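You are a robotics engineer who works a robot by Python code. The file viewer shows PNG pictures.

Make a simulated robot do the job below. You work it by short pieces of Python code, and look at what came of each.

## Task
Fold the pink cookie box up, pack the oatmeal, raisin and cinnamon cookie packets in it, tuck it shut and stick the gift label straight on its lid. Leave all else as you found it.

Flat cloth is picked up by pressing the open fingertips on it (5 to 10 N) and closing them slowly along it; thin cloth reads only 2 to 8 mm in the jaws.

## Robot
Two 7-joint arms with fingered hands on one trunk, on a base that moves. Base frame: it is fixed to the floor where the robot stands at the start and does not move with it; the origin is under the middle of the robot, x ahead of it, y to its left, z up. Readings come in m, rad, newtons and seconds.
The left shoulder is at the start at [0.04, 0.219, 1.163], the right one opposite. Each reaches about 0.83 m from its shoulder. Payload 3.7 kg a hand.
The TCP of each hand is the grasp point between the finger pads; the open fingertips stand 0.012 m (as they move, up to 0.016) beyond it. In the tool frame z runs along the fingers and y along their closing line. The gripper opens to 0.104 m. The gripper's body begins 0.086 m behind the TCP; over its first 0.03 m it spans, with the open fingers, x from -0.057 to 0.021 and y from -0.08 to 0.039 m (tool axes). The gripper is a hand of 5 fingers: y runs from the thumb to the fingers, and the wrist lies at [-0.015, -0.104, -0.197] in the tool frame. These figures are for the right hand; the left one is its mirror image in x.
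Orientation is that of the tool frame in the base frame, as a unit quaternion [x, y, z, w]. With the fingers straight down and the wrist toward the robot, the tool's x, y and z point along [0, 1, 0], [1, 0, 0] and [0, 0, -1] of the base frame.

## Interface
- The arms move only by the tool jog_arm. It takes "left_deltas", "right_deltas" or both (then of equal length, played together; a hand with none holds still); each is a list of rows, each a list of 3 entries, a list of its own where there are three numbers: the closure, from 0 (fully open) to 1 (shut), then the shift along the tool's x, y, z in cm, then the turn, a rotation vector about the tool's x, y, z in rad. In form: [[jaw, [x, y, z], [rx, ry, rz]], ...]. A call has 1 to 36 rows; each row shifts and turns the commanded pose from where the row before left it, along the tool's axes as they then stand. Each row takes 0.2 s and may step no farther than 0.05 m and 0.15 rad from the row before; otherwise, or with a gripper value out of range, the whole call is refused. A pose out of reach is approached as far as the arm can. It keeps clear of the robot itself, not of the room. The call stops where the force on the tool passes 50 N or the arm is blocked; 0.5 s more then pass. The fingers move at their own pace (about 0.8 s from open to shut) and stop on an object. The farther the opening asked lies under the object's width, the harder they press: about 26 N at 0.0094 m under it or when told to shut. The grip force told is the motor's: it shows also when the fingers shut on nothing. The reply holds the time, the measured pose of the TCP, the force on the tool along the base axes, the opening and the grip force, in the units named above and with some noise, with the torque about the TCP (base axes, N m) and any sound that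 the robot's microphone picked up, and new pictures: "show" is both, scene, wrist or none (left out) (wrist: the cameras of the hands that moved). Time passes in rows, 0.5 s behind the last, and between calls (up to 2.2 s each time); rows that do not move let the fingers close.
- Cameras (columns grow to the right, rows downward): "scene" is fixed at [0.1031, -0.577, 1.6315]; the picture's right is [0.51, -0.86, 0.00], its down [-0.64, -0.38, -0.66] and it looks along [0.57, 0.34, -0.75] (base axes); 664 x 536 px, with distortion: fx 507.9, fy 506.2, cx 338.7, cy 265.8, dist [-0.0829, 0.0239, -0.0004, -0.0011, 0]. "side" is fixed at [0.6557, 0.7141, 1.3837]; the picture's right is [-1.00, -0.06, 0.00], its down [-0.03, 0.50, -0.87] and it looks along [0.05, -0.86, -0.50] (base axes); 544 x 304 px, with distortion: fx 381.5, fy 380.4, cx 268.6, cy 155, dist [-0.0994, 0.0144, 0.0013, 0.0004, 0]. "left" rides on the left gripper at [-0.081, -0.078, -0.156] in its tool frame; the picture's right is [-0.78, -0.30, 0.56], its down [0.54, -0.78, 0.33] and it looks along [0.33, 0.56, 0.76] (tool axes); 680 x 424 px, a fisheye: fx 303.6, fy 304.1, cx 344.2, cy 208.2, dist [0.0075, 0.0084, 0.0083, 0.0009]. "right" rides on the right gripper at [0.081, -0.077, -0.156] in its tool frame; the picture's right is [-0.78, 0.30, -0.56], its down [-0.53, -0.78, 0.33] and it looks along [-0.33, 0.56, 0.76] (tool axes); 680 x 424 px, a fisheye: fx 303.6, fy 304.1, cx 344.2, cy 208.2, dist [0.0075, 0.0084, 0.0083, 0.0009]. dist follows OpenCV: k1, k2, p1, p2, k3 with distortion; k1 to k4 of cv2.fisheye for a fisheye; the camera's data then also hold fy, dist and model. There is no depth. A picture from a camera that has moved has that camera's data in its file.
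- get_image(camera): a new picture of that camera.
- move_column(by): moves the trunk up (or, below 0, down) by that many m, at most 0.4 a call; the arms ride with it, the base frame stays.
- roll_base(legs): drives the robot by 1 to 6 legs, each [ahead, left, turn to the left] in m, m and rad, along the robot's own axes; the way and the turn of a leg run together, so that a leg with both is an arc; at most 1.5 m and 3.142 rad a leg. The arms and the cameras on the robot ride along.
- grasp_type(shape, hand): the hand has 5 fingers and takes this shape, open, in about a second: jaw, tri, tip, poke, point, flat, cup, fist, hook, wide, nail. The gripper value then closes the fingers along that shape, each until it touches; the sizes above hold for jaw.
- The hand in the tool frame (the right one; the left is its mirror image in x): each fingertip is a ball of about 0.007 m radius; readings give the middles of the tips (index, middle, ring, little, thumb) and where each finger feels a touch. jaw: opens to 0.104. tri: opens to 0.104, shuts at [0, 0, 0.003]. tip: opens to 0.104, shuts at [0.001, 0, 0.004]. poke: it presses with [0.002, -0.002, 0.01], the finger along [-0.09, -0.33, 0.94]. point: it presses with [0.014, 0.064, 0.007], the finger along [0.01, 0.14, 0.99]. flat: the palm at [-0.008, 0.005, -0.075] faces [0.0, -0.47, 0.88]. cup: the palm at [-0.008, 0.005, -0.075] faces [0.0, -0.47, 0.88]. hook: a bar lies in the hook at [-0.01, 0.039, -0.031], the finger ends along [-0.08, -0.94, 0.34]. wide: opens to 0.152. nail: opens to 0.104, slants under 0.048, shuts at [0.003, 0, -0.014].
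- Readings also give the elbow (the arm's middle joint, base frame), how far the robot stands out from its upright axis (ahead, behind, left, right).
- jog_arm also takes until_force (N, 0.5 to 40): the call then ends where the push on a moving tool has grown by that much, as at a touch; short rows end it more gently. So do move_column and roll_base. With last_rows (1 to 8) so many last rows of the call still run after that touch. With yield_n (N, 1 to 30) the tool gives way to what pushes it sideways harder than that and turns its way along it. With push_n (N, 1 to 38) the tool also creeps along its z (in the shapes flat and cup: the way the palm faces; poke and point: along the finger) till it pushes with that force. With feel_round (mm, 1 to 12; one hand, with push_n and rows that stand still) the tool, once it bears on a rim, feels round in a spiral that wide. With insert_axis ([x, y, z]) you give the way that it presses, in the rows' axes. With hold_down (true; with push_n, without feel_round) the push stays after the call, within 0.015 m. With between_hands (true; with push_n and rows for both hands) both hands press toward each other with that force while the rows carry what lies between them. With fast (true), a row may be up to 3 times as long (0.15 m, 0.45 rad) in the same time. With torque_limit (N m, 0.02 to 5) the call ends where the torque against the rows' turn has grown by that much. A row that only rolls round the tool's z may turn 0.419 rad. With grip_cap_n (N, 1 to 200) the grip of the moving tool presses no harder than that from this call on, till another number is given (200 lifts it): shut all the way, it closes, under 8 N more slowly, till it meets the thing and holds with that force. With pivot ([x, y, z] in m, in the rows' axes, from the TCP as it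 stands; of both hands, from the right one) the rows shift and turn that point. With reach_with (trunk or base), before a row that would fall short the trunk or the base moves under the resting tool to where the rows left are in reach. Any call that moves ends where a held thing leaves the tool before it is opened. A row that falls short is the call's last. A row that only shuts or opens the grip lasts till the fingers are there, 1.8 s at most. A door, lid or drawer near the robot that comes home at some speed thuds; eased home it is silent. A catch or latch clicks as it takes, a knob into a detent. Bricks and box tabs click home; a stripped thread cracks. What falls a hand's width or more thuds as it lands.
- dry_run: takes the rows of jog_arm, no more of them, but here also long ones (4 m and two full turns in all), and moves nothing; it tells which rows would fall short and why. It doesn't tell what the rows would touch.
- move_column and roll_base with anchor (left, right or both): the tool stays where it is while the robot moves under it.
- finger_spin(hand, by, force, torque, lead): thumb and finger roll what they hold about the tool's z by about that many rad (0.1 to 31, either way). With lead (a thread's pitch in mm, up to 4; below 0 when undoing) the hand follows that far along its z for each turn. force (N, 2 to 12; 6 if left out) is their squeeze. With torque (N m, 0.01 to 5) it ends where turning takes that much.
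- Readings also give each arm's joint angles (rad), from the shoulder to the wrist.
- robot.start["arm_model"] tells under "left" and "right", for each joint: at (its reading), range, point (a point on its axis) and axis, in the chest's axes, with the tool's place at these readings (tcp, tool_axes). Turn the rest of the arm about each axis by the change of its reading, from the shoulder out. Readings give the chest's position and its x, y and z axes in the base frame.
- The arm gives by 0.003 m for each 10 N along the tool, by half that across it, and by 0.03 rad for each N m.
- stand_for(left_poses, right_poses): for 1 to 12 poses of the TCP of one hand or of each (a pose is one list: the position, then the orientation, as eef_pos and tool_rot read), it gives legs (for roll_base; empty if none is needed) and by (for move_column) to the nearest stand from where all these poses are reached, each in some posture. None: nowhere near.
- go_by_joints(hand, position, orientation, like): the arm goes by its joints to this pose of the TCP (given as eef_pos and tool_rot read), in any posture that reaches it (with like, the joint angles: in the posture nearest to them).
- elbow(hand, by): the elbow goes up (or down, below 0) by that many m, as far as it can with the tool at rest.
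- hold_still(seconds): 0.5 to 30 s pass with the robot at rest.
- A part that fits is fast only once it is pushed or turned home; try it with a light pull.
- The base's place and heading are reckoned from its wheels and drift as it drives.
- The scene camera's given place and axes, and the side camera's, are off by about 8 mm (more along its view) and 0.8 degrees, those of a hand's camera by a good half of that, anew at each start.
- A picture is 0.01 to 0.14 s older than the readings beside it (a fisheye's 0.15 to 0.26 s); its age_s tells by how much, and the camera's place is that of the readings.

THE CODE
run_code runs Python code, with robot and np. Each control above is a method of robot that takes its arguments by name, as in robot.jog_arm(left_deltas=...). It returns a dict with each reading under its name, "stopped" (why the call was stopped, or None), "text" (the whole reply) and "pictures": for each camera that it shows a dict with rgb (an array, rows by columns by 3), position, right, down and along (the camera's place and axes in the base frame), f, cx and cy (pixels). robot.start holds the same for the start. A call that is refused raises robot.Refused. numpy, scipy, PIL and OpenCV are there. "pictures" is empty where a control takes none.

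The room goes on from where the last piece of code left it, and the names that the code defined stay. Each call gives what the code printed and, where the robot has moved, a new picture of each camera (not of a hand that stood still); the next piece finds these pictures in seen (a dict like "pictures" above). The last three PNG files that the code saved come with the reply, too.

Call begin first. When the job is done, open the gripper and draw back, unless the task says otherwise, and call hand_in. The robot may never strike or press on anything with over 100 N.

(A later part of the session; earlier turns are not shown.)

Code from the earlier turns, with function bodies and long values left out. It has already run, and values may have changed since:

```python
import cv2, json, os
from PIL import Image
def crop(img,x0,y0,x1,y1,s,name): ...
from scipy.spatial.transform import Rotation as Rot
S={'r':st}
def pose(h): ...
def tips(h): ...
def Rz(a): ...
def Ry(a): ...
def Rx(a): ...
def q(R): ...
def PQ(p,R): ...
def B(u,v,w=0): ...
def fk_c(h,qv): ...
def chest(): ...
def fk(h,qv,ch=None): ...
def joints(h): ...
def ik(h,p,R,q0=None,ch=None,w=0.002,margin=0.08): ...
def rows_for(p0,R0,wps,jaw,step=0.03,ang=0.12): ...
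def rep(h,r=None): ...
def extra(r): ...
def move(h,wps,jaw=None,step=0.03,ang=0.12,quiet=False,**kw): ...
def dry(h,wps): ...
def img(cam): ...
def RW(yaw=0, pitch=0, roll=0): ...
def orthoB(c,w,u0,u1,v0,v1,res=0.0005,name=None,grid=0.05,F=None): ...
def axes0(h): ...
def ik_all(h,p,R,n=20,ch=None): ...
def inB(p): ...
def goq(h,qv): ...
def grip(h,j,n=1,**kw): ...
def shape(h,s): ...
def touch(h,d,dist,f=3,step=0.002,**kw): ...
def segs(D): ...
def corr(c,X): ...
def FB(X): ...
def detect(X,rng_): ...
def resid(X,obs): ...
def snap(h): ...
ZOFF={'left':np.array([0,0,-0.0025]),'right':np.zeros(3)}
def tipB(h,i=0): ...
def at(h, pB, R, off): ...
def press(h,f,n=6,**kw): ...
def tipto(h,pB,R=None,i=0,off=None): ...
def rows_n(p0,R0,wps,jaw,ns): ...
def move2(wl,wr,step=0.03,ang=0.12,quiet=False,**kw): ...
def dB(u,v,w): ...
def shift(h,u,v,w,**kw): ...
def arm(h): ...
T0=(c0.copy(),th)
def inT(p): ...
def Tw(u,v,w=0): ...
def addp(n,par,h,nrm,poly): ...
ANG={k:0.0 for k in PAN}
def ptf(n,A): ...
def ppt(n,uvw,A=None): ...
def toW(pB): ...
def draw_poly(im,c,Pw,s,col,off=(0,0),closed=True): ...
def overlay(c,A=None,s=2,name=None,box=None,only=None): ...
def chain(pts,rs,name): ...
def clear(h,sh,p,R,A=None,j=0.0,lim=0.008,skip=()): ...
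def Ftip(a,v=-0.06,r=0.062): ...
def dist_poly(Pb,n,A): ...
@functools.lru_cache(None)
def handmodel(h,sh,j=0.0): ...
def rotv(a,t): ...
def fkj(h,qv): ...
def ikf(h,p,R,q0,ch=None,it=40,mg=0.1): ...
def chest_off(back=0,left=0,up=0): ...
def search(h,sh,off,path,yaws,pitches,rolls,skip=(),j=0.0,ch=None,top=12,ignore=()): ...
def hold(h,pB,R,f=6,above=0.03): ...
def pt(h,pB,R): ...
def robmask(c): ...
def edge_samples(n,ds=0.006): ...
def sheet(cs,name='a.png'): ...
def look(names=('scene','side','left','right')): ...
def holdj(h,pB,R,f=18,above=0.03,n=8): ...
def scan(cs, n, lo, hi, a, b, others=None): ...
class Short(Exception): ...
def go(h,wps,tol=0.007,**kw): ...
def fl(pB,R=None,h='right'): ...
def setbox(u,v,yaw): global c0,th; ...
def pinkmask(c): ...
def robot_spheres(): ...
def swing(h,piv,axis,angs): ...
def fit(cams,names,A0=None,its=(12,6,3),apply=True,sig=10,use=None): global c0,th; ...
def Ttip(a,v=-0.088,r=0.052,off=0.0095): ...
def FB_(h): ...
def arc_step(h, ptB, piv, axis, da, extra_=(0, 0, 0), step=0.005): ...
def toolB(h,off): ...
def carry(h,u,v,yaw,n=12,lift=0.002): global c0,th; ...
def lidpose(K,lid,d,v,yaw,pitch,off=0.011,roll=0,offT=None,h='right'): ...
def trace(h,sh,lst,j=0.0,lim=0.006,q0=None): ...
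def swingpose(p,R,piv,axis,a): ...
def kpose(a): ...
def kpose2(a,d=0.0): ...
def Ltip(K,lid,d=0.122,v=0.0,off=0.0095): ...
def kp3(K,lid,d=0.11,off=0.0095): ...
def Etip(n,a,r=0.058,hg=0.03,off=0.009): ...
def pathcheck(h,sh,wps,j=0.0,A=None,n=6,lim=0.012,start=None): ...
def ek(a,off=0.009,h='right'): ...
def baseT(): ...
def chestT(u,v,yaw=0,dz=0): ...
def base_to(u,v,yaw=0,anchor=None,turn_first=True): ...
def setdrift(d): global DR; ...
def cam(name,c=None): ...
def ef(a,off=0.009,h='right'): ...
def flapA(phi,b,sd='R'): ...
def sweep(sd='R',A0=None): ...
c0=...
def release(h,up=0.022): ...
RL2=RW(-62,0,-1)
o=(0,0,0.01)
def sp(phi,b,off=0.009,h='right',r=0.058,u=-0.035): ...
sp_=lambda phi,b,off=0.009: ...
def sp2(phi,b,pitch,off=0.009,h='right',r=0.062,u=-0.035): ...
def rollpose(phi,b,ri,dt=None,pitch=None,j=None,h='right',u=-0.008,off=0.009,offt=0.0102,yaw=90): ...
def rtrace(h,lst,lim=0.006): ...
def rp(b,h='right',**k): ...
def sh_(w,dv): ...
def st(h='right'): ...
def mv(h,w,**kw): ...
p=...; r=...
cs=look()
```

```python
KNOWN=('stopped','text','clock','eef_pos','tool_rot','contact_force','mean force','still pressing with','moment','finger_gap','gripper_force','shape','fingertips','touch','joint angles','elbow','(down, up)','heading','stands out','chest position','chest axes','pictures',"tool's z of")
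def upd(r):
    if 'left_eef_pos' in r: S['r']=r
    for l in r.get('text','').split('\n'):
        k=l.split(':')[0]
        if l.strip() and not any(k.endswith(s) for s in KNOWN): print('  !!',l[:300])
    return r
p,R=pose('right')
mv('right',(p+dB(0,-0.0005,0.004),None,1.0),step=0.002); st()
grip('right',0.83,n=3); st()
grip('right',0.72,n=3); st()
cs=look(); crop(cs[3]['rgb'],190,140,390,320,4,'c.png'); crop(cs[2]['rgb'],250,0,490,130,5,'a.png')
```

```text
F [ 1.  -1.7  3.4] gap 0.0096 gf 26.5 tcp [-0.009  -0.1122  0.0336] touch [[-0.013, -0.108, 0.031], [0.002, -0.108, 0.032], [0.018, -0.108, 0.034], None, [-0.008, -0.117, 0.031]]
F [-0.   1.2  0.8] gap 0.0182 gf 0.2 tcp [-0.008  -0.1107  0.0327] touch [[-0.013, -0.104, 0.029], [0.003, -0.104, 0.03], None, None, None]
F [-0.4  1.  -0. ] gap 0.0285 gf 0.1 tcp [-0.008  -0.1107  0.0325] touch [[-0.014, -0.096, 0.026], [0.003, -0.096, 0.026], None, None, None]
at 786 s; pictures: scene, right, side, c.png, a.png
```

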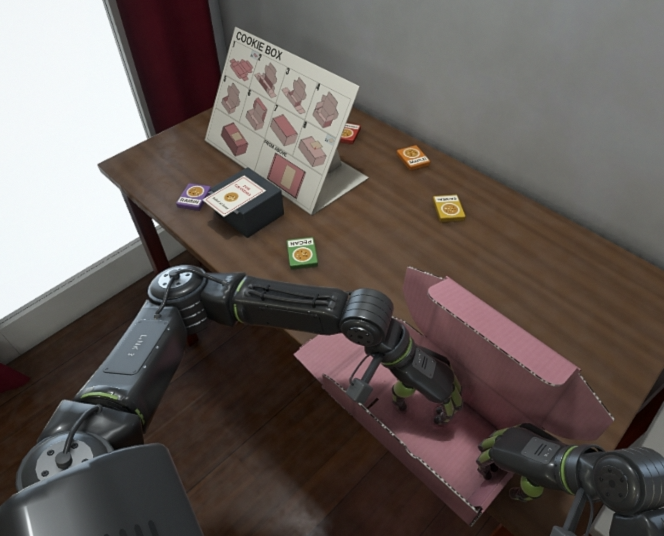

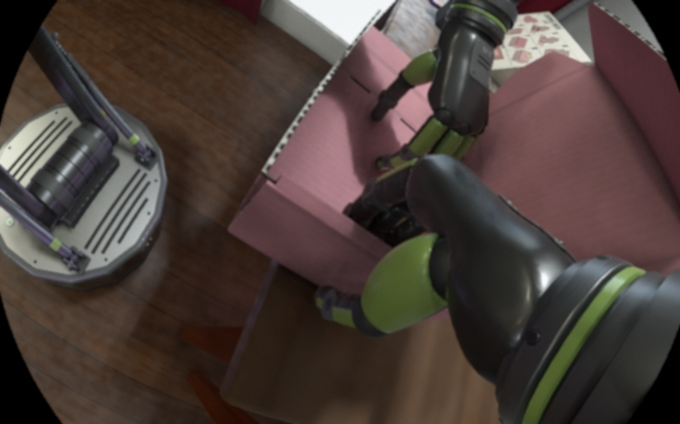

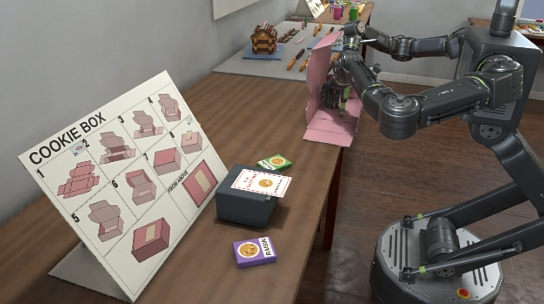

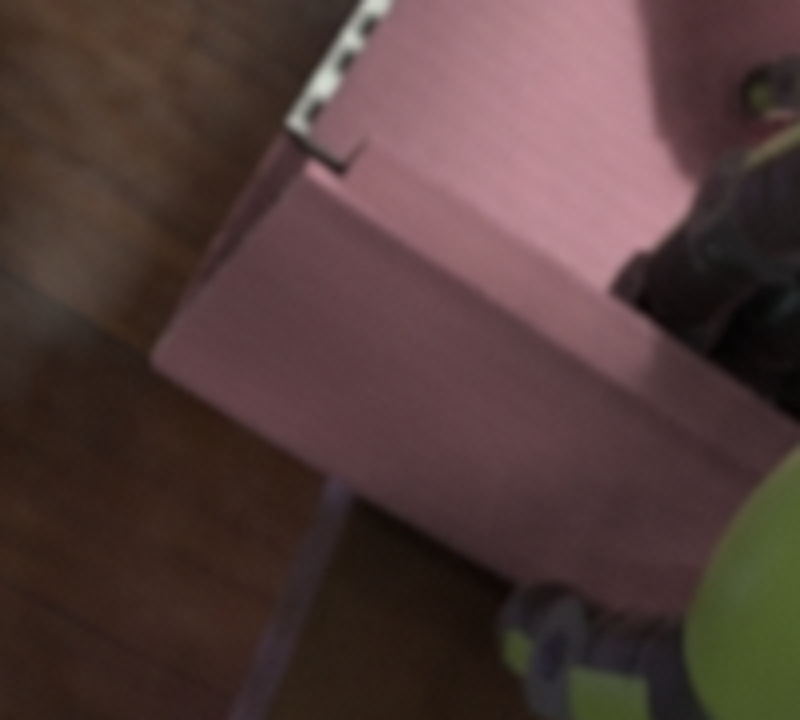

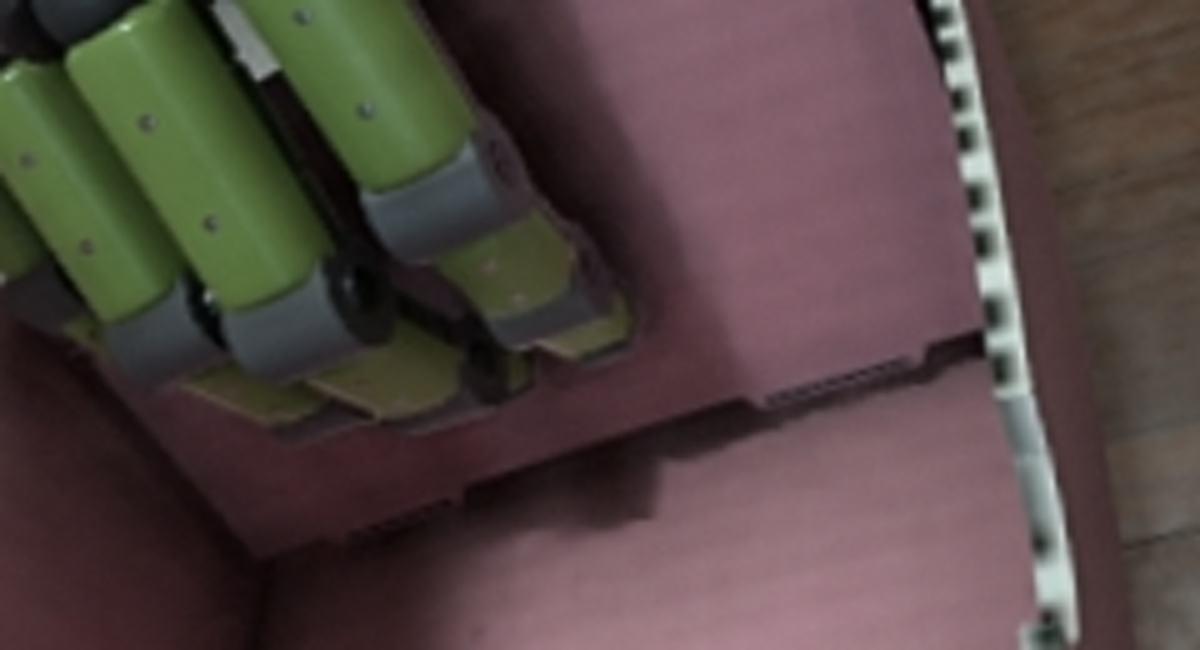

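```python
ANG.update(oR=88,sR=80,iR=84,K=85)
U2=['floor','oL','sL','iL','lid','tuck','dL','dR','F','K','eKL','eFL']
fit(cs[:2],['u','v','yaw','K','lid'],apply=True,use=U2); scan(cs,'F',78,98,(-.153,-.11),(-.153,.11))
fit(cs[3:],['u','v'],apply=False,use=U2)
sheet(cs)
# pinch again, lower, and look closely
p,R=pose('right')
mv('right',(p+dB(0,0.001,-0.006),None,0.8),step=0.003)
mv('right',(pose('right')[0]+dB(0,0.0,-0.003),None,1.0),step=0.002); st()
cs=look(); crop(cs[2]['rgb'],285,30,455,115,9,'b.png'); crop(cs[0]['rgb'],450,450,530,530,12,'c.png')
```

```text
fit u=-0.3(0.2) v=3.8(0.5) yaw=-0.4(0.1) K=87.0(0.8) lid=-3.4(1.2) n 472 med 0.33
box in table frame [-0.1332 -0.0869  0.    ] -2.04
scan F [('scene', 86.5, 10.5, 0.0), ('side', 78.0, 0.0, 0.0), ('left', 87.0, 21.7, 0.0), ('right', 86.5, 32.3, 19.3)]
fit u=1.0(0.3) v=-0.4(1.2) n 213 med 0.52
F [-0.7 -6.   4.3] gap 0.0112 gf 25.7 tcp [-0.0054 -0.1175  0.0244] touch [[-0.012, -0.113, 0.021], [0.005, -0.111, 0.021], [0.023, -0.111, 0.025], [0.038, -0.111, 0.037], [-0.007, -0.12, 0.024]]
at 789 s; pictures: scene, right, side, a.png, b.png, c.png
```

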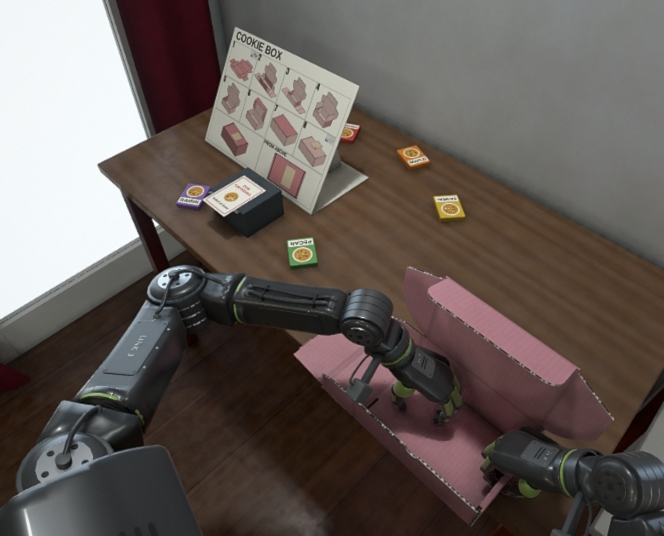

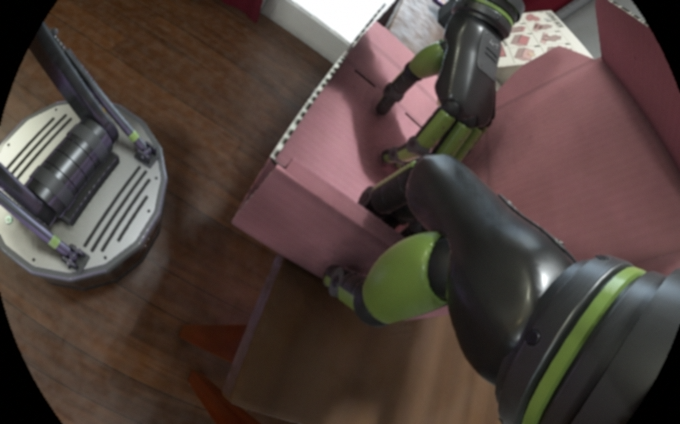

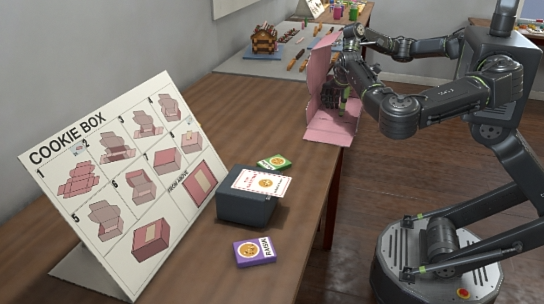

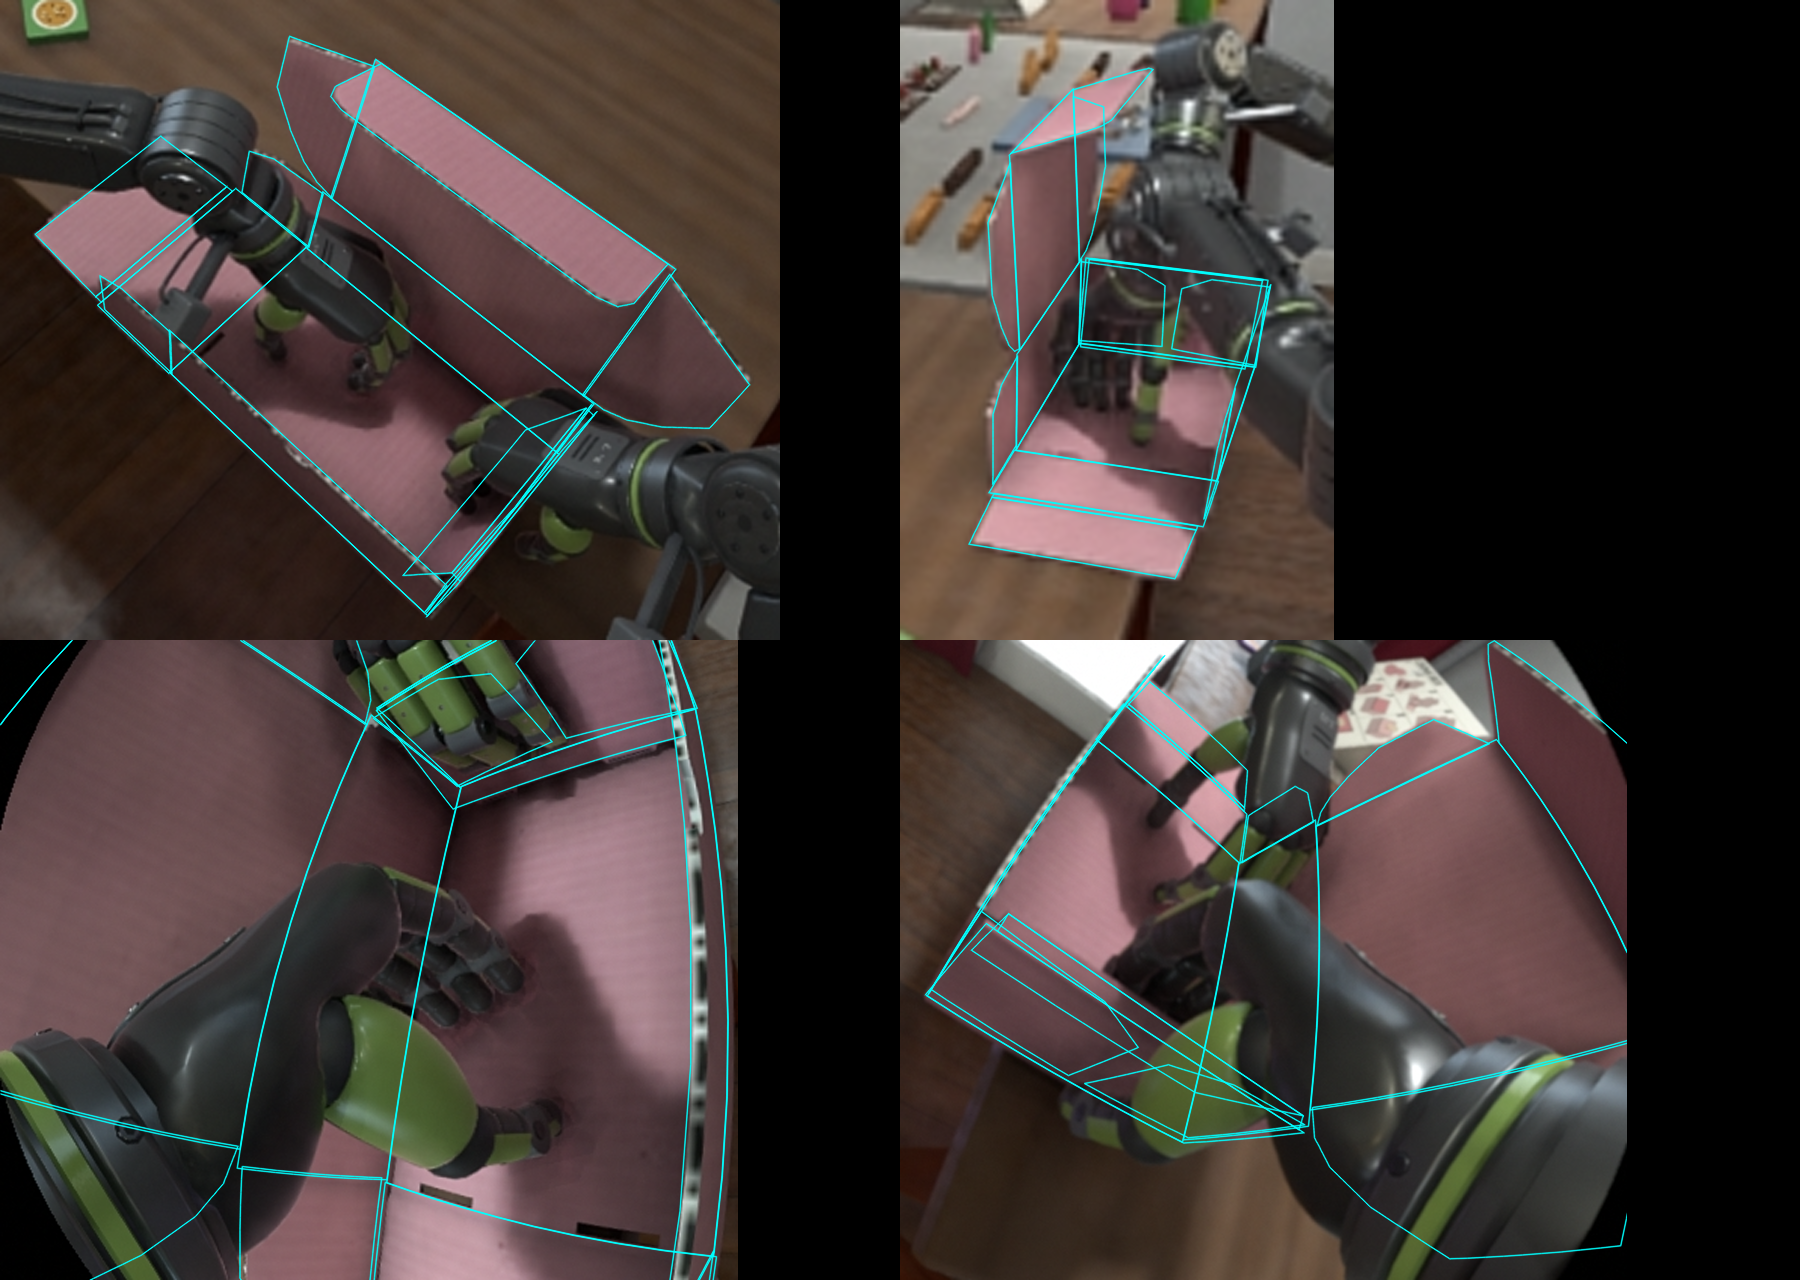

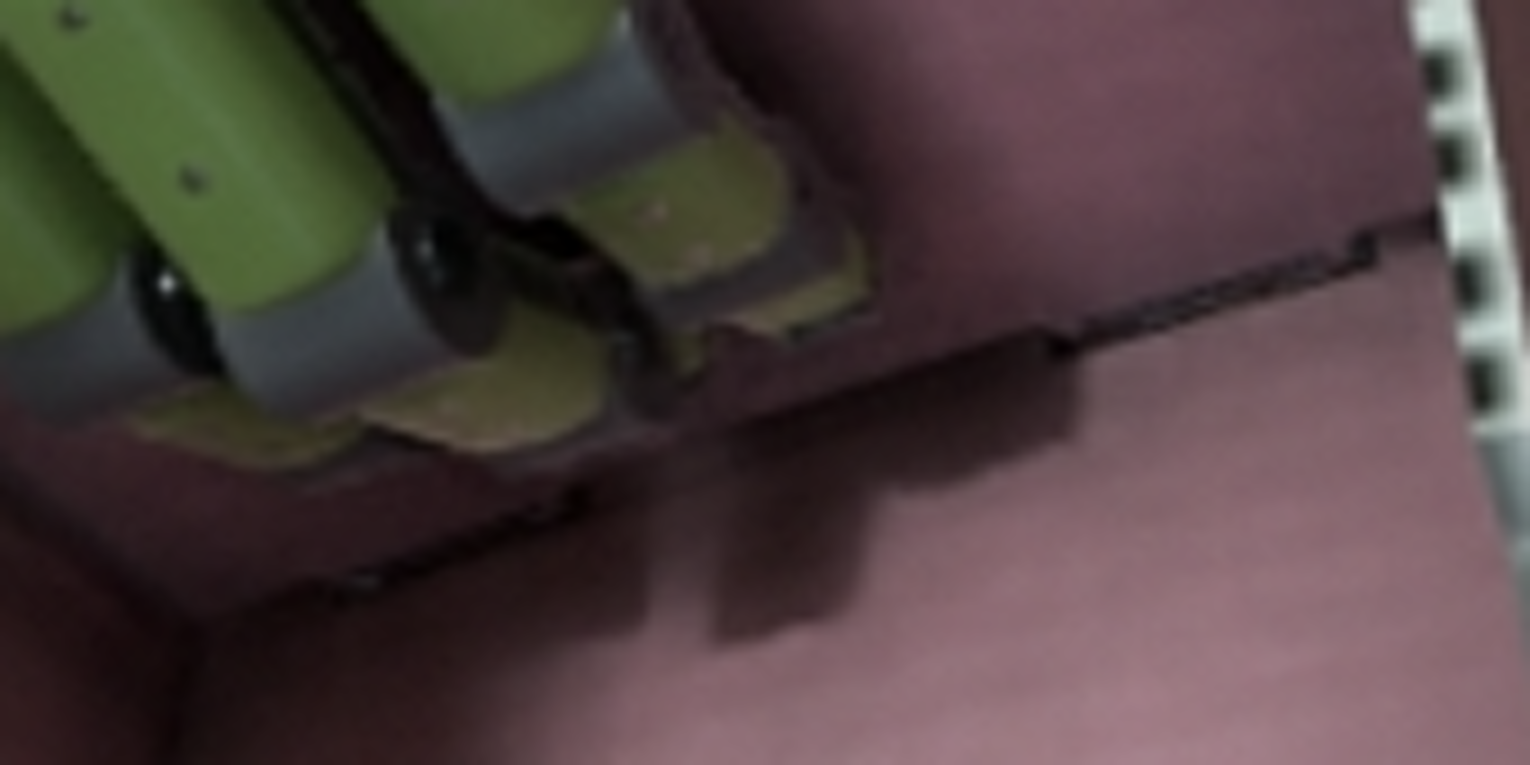

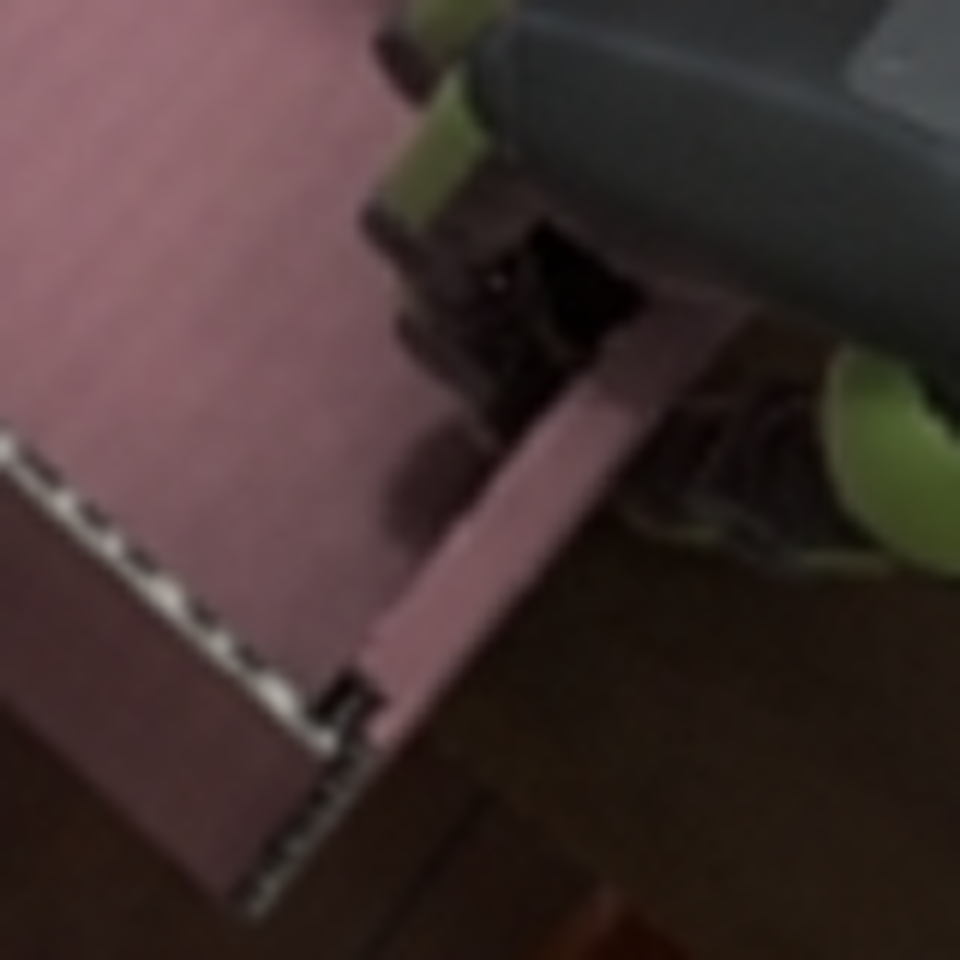

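```python
def lv(name): 
    c=look(('left',))[0]; return cv2.resize(c['rgb'][45:115,300:455],None,fx=8,fy=8,interpolation=cv2.INTER_CUBIC)
ims=[lv('')]
for k in range(3):
    p,R=pose('right'); Q=Rot.from_rotvec(dB(1,0,0)*np.radians(-4)).as_matrix()
    r=mv('right',(p+dB(0,-0.001,-0.003),Q@R,1.0),step=0.002,ang=0.03); F=st()
    if k>0: ims.append(lv(''))
    if F[2]>28: break
Image.fromarray(np.vstack(ims)).save('a.png')
```

```text
F [-0.6 -3.3  7.6] gap 0.0101 gf 25.8 tcp [-0.0076 -0.117   0.0237] touch [[-0.013, -0.111, 0.021], [0.003, -0.111, 0.02], [0.019, -0.111, 0.023], None, [-0.009, -0.121, 0.023]]
F [ 0.1 -0.9 12.5] gap 0.0107 gf 26.3 tcp [-0.0077 -0.1167  0.0232] touch [[-0.014, -0.111, 0.019], [0.004, -0.111, 0.019], [0.019, -0.111, 0.023], None, [-0.009, -0.121, 0.024]]
F [-1.4 -0.1 17.6] gap 0.0106 gf 26.0 tcp [-0.0062 -0.1145  0.0221] touch [[-0.011, -0.11, 0.018], [0.005, -0.11, 0.018], [0.02, -0.11, 0.021], None, [-0.006, -0.118, 0.023]]
at 796 s; pictures: scene, right, side, a.png
```

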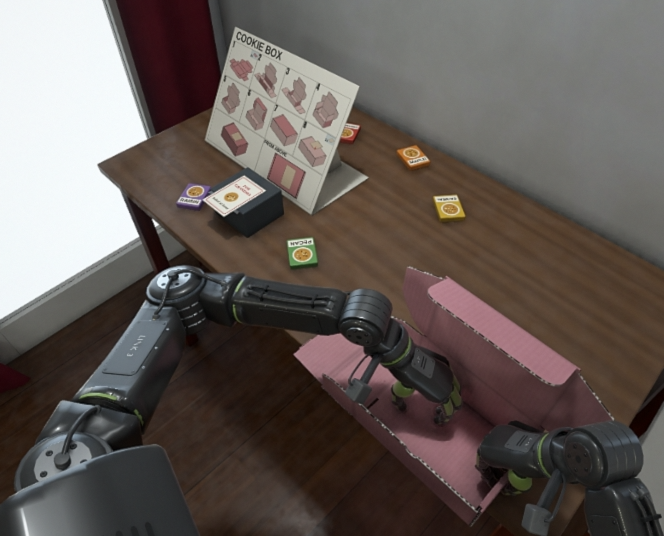

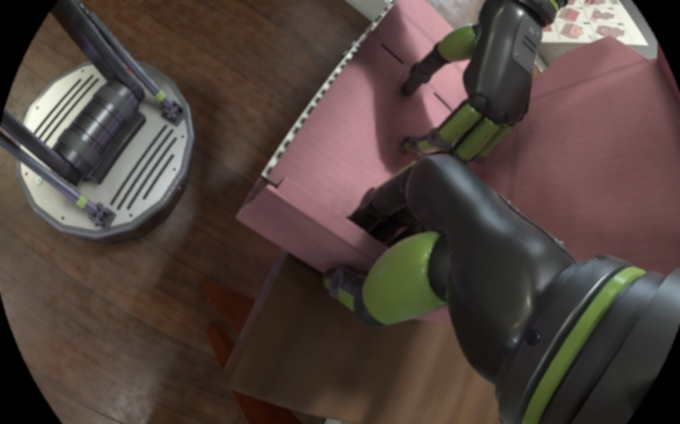

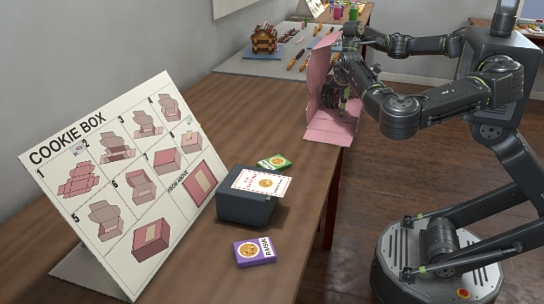

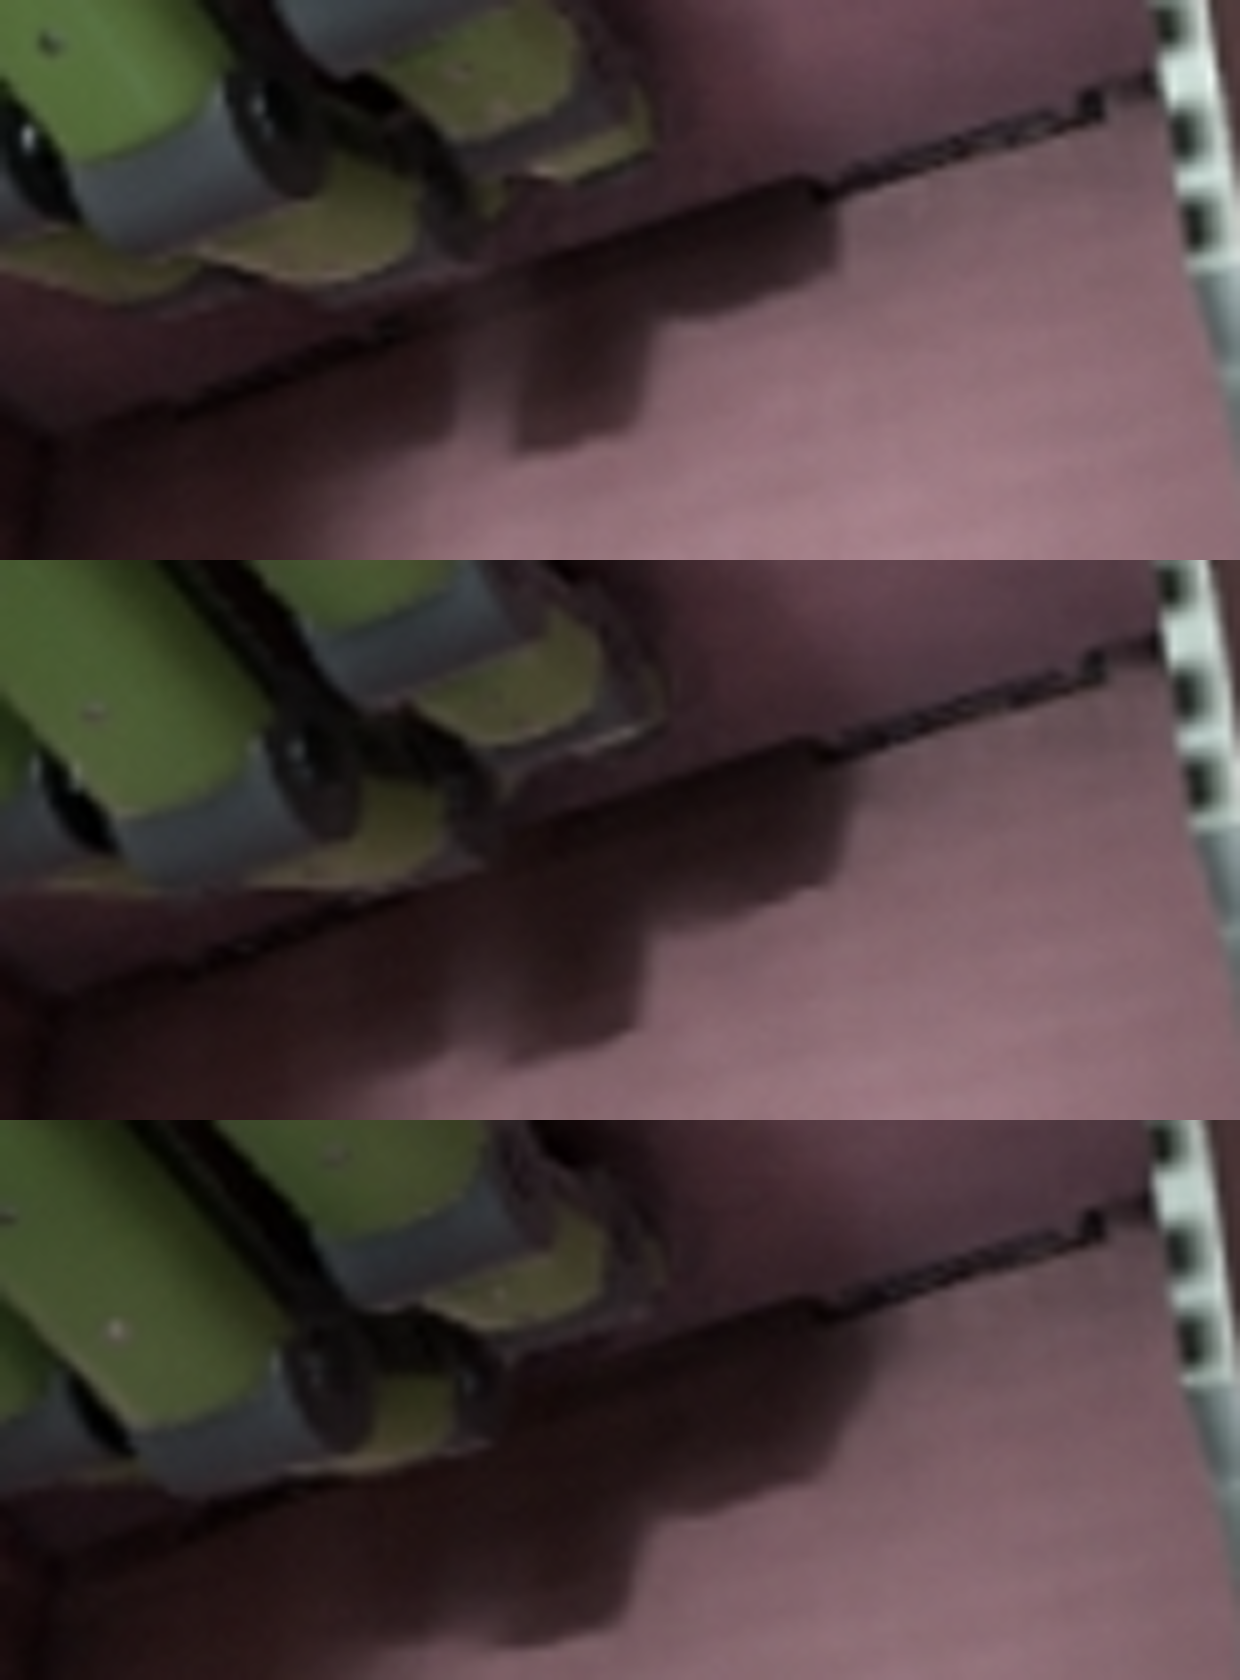

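```python
p,R=pose('right'); Q=Rot.from_rotvec(dB(1,0,0)*np.radians(12)).as_matrix()
mv('right',(p+dB(0,0.002,0.0085),Q@R,1.0),step=0.002,ang=0.03); st()
release('left',0.022)
wps=[(at('left',(-0.012,0.055,0.11),RL2,o),RL2)]
pathcheck('left','jaw',wps,j=0.55,lim=0.015)
go('left',wps,step=0.02)
F=st()
p,R=pose('right'); d=Rz(T0[1])@np.array([0.04,0,0])
mv('right',(p+d+[0,0,0.0003*max(F[2],0)],None,1.0),step=0.005); st()
c0=c0+d; ANG.update(oR=90,sR=88,iR=90,eKR=90,eFR=90,F=86.5,K=86,lid=-2)
cs=look(); fit(cs[:2],['u','v','yaw','K','lid'],apply=True,use=U2); sheet(cs)
```

```text
F [ 1.2 -2.6  4.2] gap 0.01 gf 26.3 tcp [-0.006  -0.1171  0.0226] touch [[-0.01, -0.111, 0.019], [0.004, -0.111, 0.02], [0.022, -0.111, 0.023], [0.037, -0.112, 0.035], [-0.006, -0.12, 0.021]]
released left [-0.57  0.07  0.12] [0.0045 0.0512 0.0199]
 seg 0 {} ik 0.0 [ 1.5   0.66 -1.18  1.81  1.59 -1.28  0.05]
F [ 0.3 -0.9  5.2] gap 0.0108 gf 26.5 tcp [-0.0058 -0.1147  0.0227] touch [[-0.013, -0.109, 0.022], [0.004, -0.109, 0.019], [0.021, -0.11, 0.023], None, [-0.007, -0.117, 0.022]]
F [ 0.2 -0.1 -0. ] gap 0.0102 gf 26.2 tcp [ 0.0327 -0.1137  0.0231] touch [[0.025, -0.107, 0.02], [0.043, -0.108, 0.02], [0.059, -0.109, 0.024], None, [0.03, -0.117, 0.021]]
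fit u=4.4(0.2) v=0.8(0.4) yaw=-3.4(0.1) K=85.3(0.7) lid=-1.6(1.1) n 547 med 0.35
box in table frame [-0.0888 -0.0862  0.    ] -5.45
at 806 s; pictures: scene, right, left, side, a.png
```

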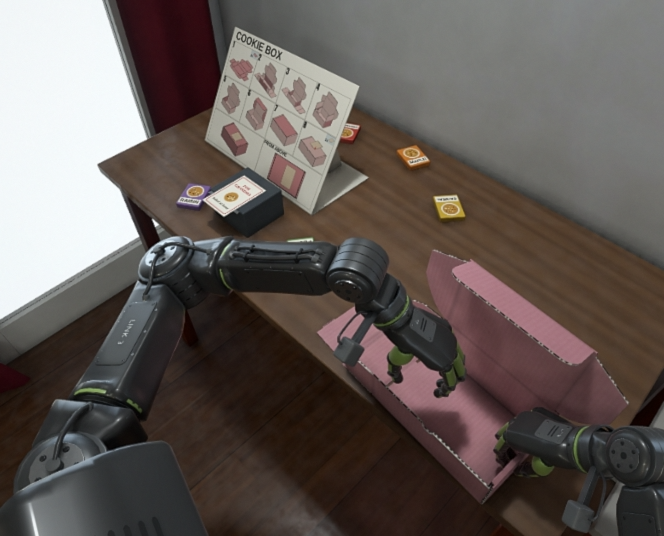

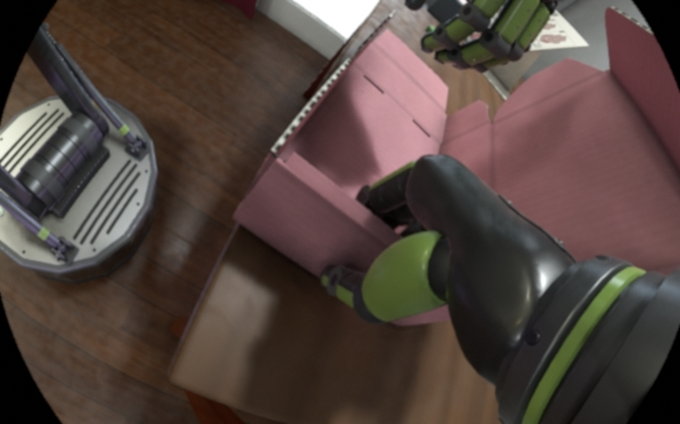

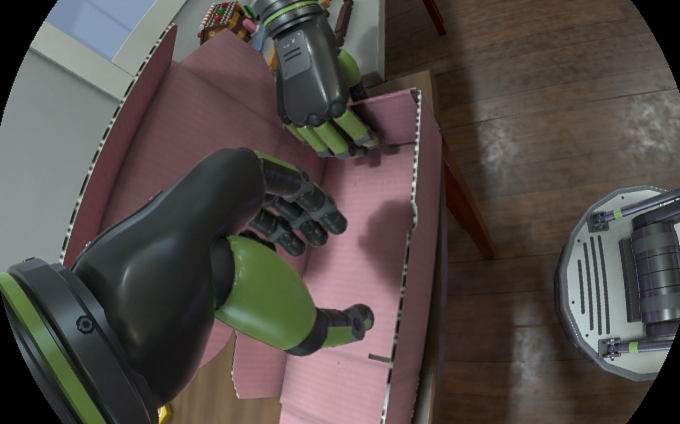

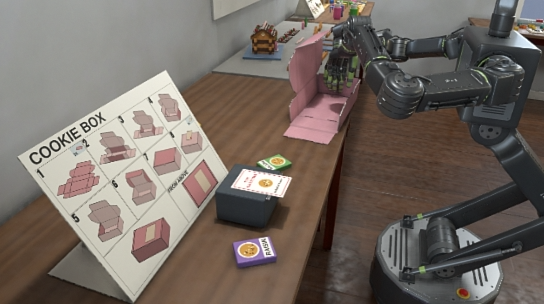

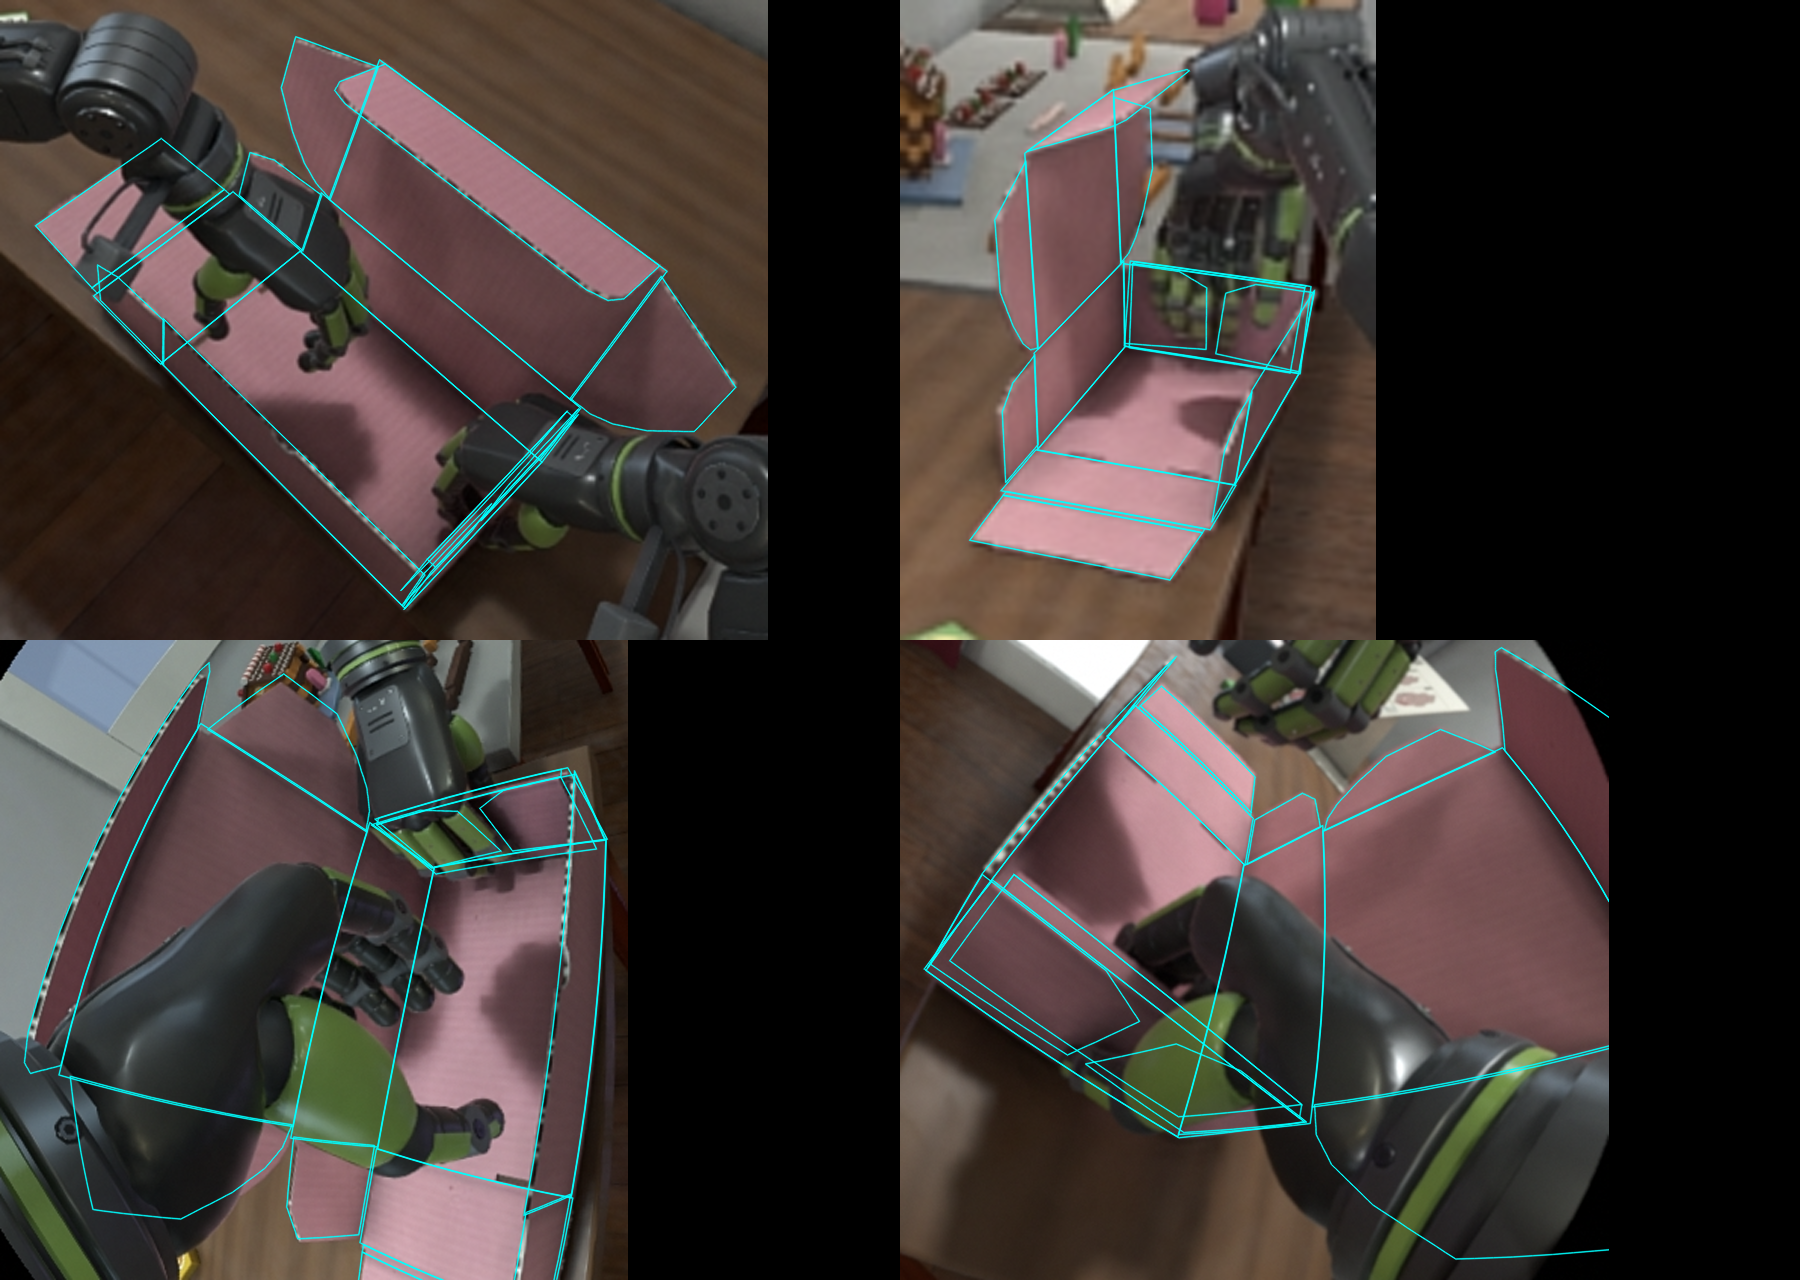

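```python
def hh(shL,pL,RL_,jL,shR,pR,RR,jR):
    a,ra,na=handmodel('left',shL,jL); b,rb,nb=handmodel('right',shR,jR)
    Wa=pL+a@RL_.T; Wb=pR+b@RR.T; D=np.linalg.norm(Wa[:,None]-Wb[None],axis=2)-ra[:,None]-rb[None]
    i,k=np.unravel_index(np.argmin(D),D.shape); return round(float(D[i,k])*1000),na[i],nb[k]
pR,RR=pose('right'); print(inB(pR-ZOFF['right']))
for y in (-15,-30,-45,-60):
    for pi in (-10,5,20):
        for ro in (0,15):
            p,R=pt('left',(-0.058,-0.1135,0.088),RW(y,pi,ro)); qq,e=ikf('left',p,R,joints('left'))
            print((y,pi,ro),hh('point',p,R,0.0,'jaw',pR,RR,0.9),clear('left','point',p,R,lim=0.008,skip=('i2',)),qq.round(2),round(e,3))
```

```text
[-0.0052 -0.1166  0.0231]
(-15, -10, 0) (29, 'i1', 'palm0') {} [ 1.7   0.17 -1.41  1.84  1.29 -1.59  1.3 ] 0.0
(-15, -10, 15) (32, 'i1', 'palm0') {} [ 1.78  0.02 -1.47  1.75  1.27 -1.75  1.22] 0.0
(-15, 5, 0) (33, 'i1', 'palm0') {} [ 1.61  0.21 -1.44  2.08  0.94 -1.61  1.46] 0.0
(-15, 5, 15) (34, 'i2', 'palm0') {} [ 1.7   0.04 -1.51  1.98  0.96 -1.8   1.41] 0.0
(-15, 20, 0) (34, 'i2', 'palm0') {} [ 1.44  0.22 -1.49  2.23  0.5  -1.7   1.51] 0.0
(-15, 20, 15) (34, 'i2', 'palm0') {} [ 1.58  0.04 -1.6   2.13  0.59 -1.91  1.53] 0.0
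(-30, -10, 0) (29, 'i1', 'palm0') {} [ 1.68  0.25 -1.39  1.84  1.33 -1.48  0.98] 0.0
(-30, -10, 15) (32, 'i1', 'palm0') {} [ 1.76  0.12 -1.46  1.82  1.26 -1.62  0.96] 0.0
(-30, 5, 0) (32, 'i1', 'palm0') {} [ 1.58  0.35 -1.41  2.09  0.99 -1.39  1.14] 0.0
(-30, 5, 15) (34, 'i2', 'palm0') {} [ 1.67  0.2  -1.48  2.07  0.93 -1.6   1.15] 0.0
(-30, 20, 0) (34, 'i2', 'palm0') {} [ 1.38  0.42 -1.42  2.26  0.56 -1.36  1.22] 0.0
(-30, 20, 15) (34, 'i2', 'palm0') {} [ 1.49  0.25 -1.53  2.24  0.5  -1.65  1.25] 0.0
(-45, -10, 0) (28, 'i1', 'palm0') {} [ 1.64  0.3  -1.37  1.78  1.41 -1.39  0.62] 0.0
(-45, -10, 15) (32, 'i1', 'palm0') {} [ 1.72  0.21 -1.44  1.84  1.27 -1.49  0.65] 0.0
(-45, 5, 0) (31, 'i1', 'palm0') {} [ 1.53  0.45 -1.36  2.02  1.14 -1.2   0.74] 0.0
(-45, 5, 15) (34, 'i1', 'palm0') {} [ 1.62  0.34 -1.45  2.09  0.96 -1.37  0.83] 0.0
(-45, 20, 0) (33, 'i1', 'palm0') {} [ 1.33  0.56 -1.34  2.18  0.77 -1.03  0.84] 0.0
(-45, 20, 15) (34, 'i2', 'palm0') {} [ 1.41  0.44 -1.44  2.25  0.55 -1.31  0.94] 0.0
(-60, -10, 0) (19, 'r0', 'palm0') {} [ 1.61  0.3  -1.33  1.68  1.52 -1.36  0.24] 0.0
(-60, -10, 15) (27, 'r0', 'palm0') {} [ 1.68  0.28 -1.41  1.81  1.33 -1.38  0.31] 0.0
(-60, 5, 0) (24, 'r0', 'palm0') {} [ 1.47  0.47 -1.3   1.89  1.36 -1.11  0.29] 0.0
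(-60, 5, 15) (32, 'r0', 'palm0') {} [ 1.55  0.44 -1.38  2.03  1.09 -1.18  0.44] 0.0
(-60, 20, 0) (29, 'r0', 'i0') {} [ 1.29  0.6  -1.26  2.02  1.17 -0.84  0.3 ] 0.0
(-60, 20, 15) (34, 'i1', 'palm0') {} [ 1.34  0.57 -1.34  2.17  0.77 -0.98  0.54] 0.0
at 806 s; pictures: none, as the robot has not moved
```

```python
RT=RW(-40,-8,0)
shift('left',0,0,0.02,quiet=True)
shape('left','point')
wps=[pt('left',(-0.048,-0.06,0.125),RT),pt('left',(-0.048,-0.1135,0.115),RT),pt('left',(-0.048,-0.1135,0.094),RT)]
pathcheck('left','point',wps)
go('left',wps,step=0.02,ang=0.1); print(tipB('left'))
cs=look(); sheet(cs); crop(cs[2]['rgb'],250,80,490,280,5,'b.png'); crop(cs[3]['rgb'],200,60,420,280,4,'c.png')
```

```text
seg 0 {} ik 0.0 [ 1.69  0.44 -1.31  1.85  1.46 -1.43  0.63]
 seg 1 {} ik 0.0001 [ 1.69  0.29 -1.35  1.78  1.41 -1.42  0.71]
 seg 2 {'sR': ('i2', 7), 'iR': ('i2', 8), 'oR': ('i2', 10)} ik 0.0 [ 1.65  0.3  -1.37  1.8   1.37 -1.39  0.73]
[-0.0457 -0.1153  0.0959]
at 811 s; pictures: scene, left, side, a.png, b.png, c.png
```

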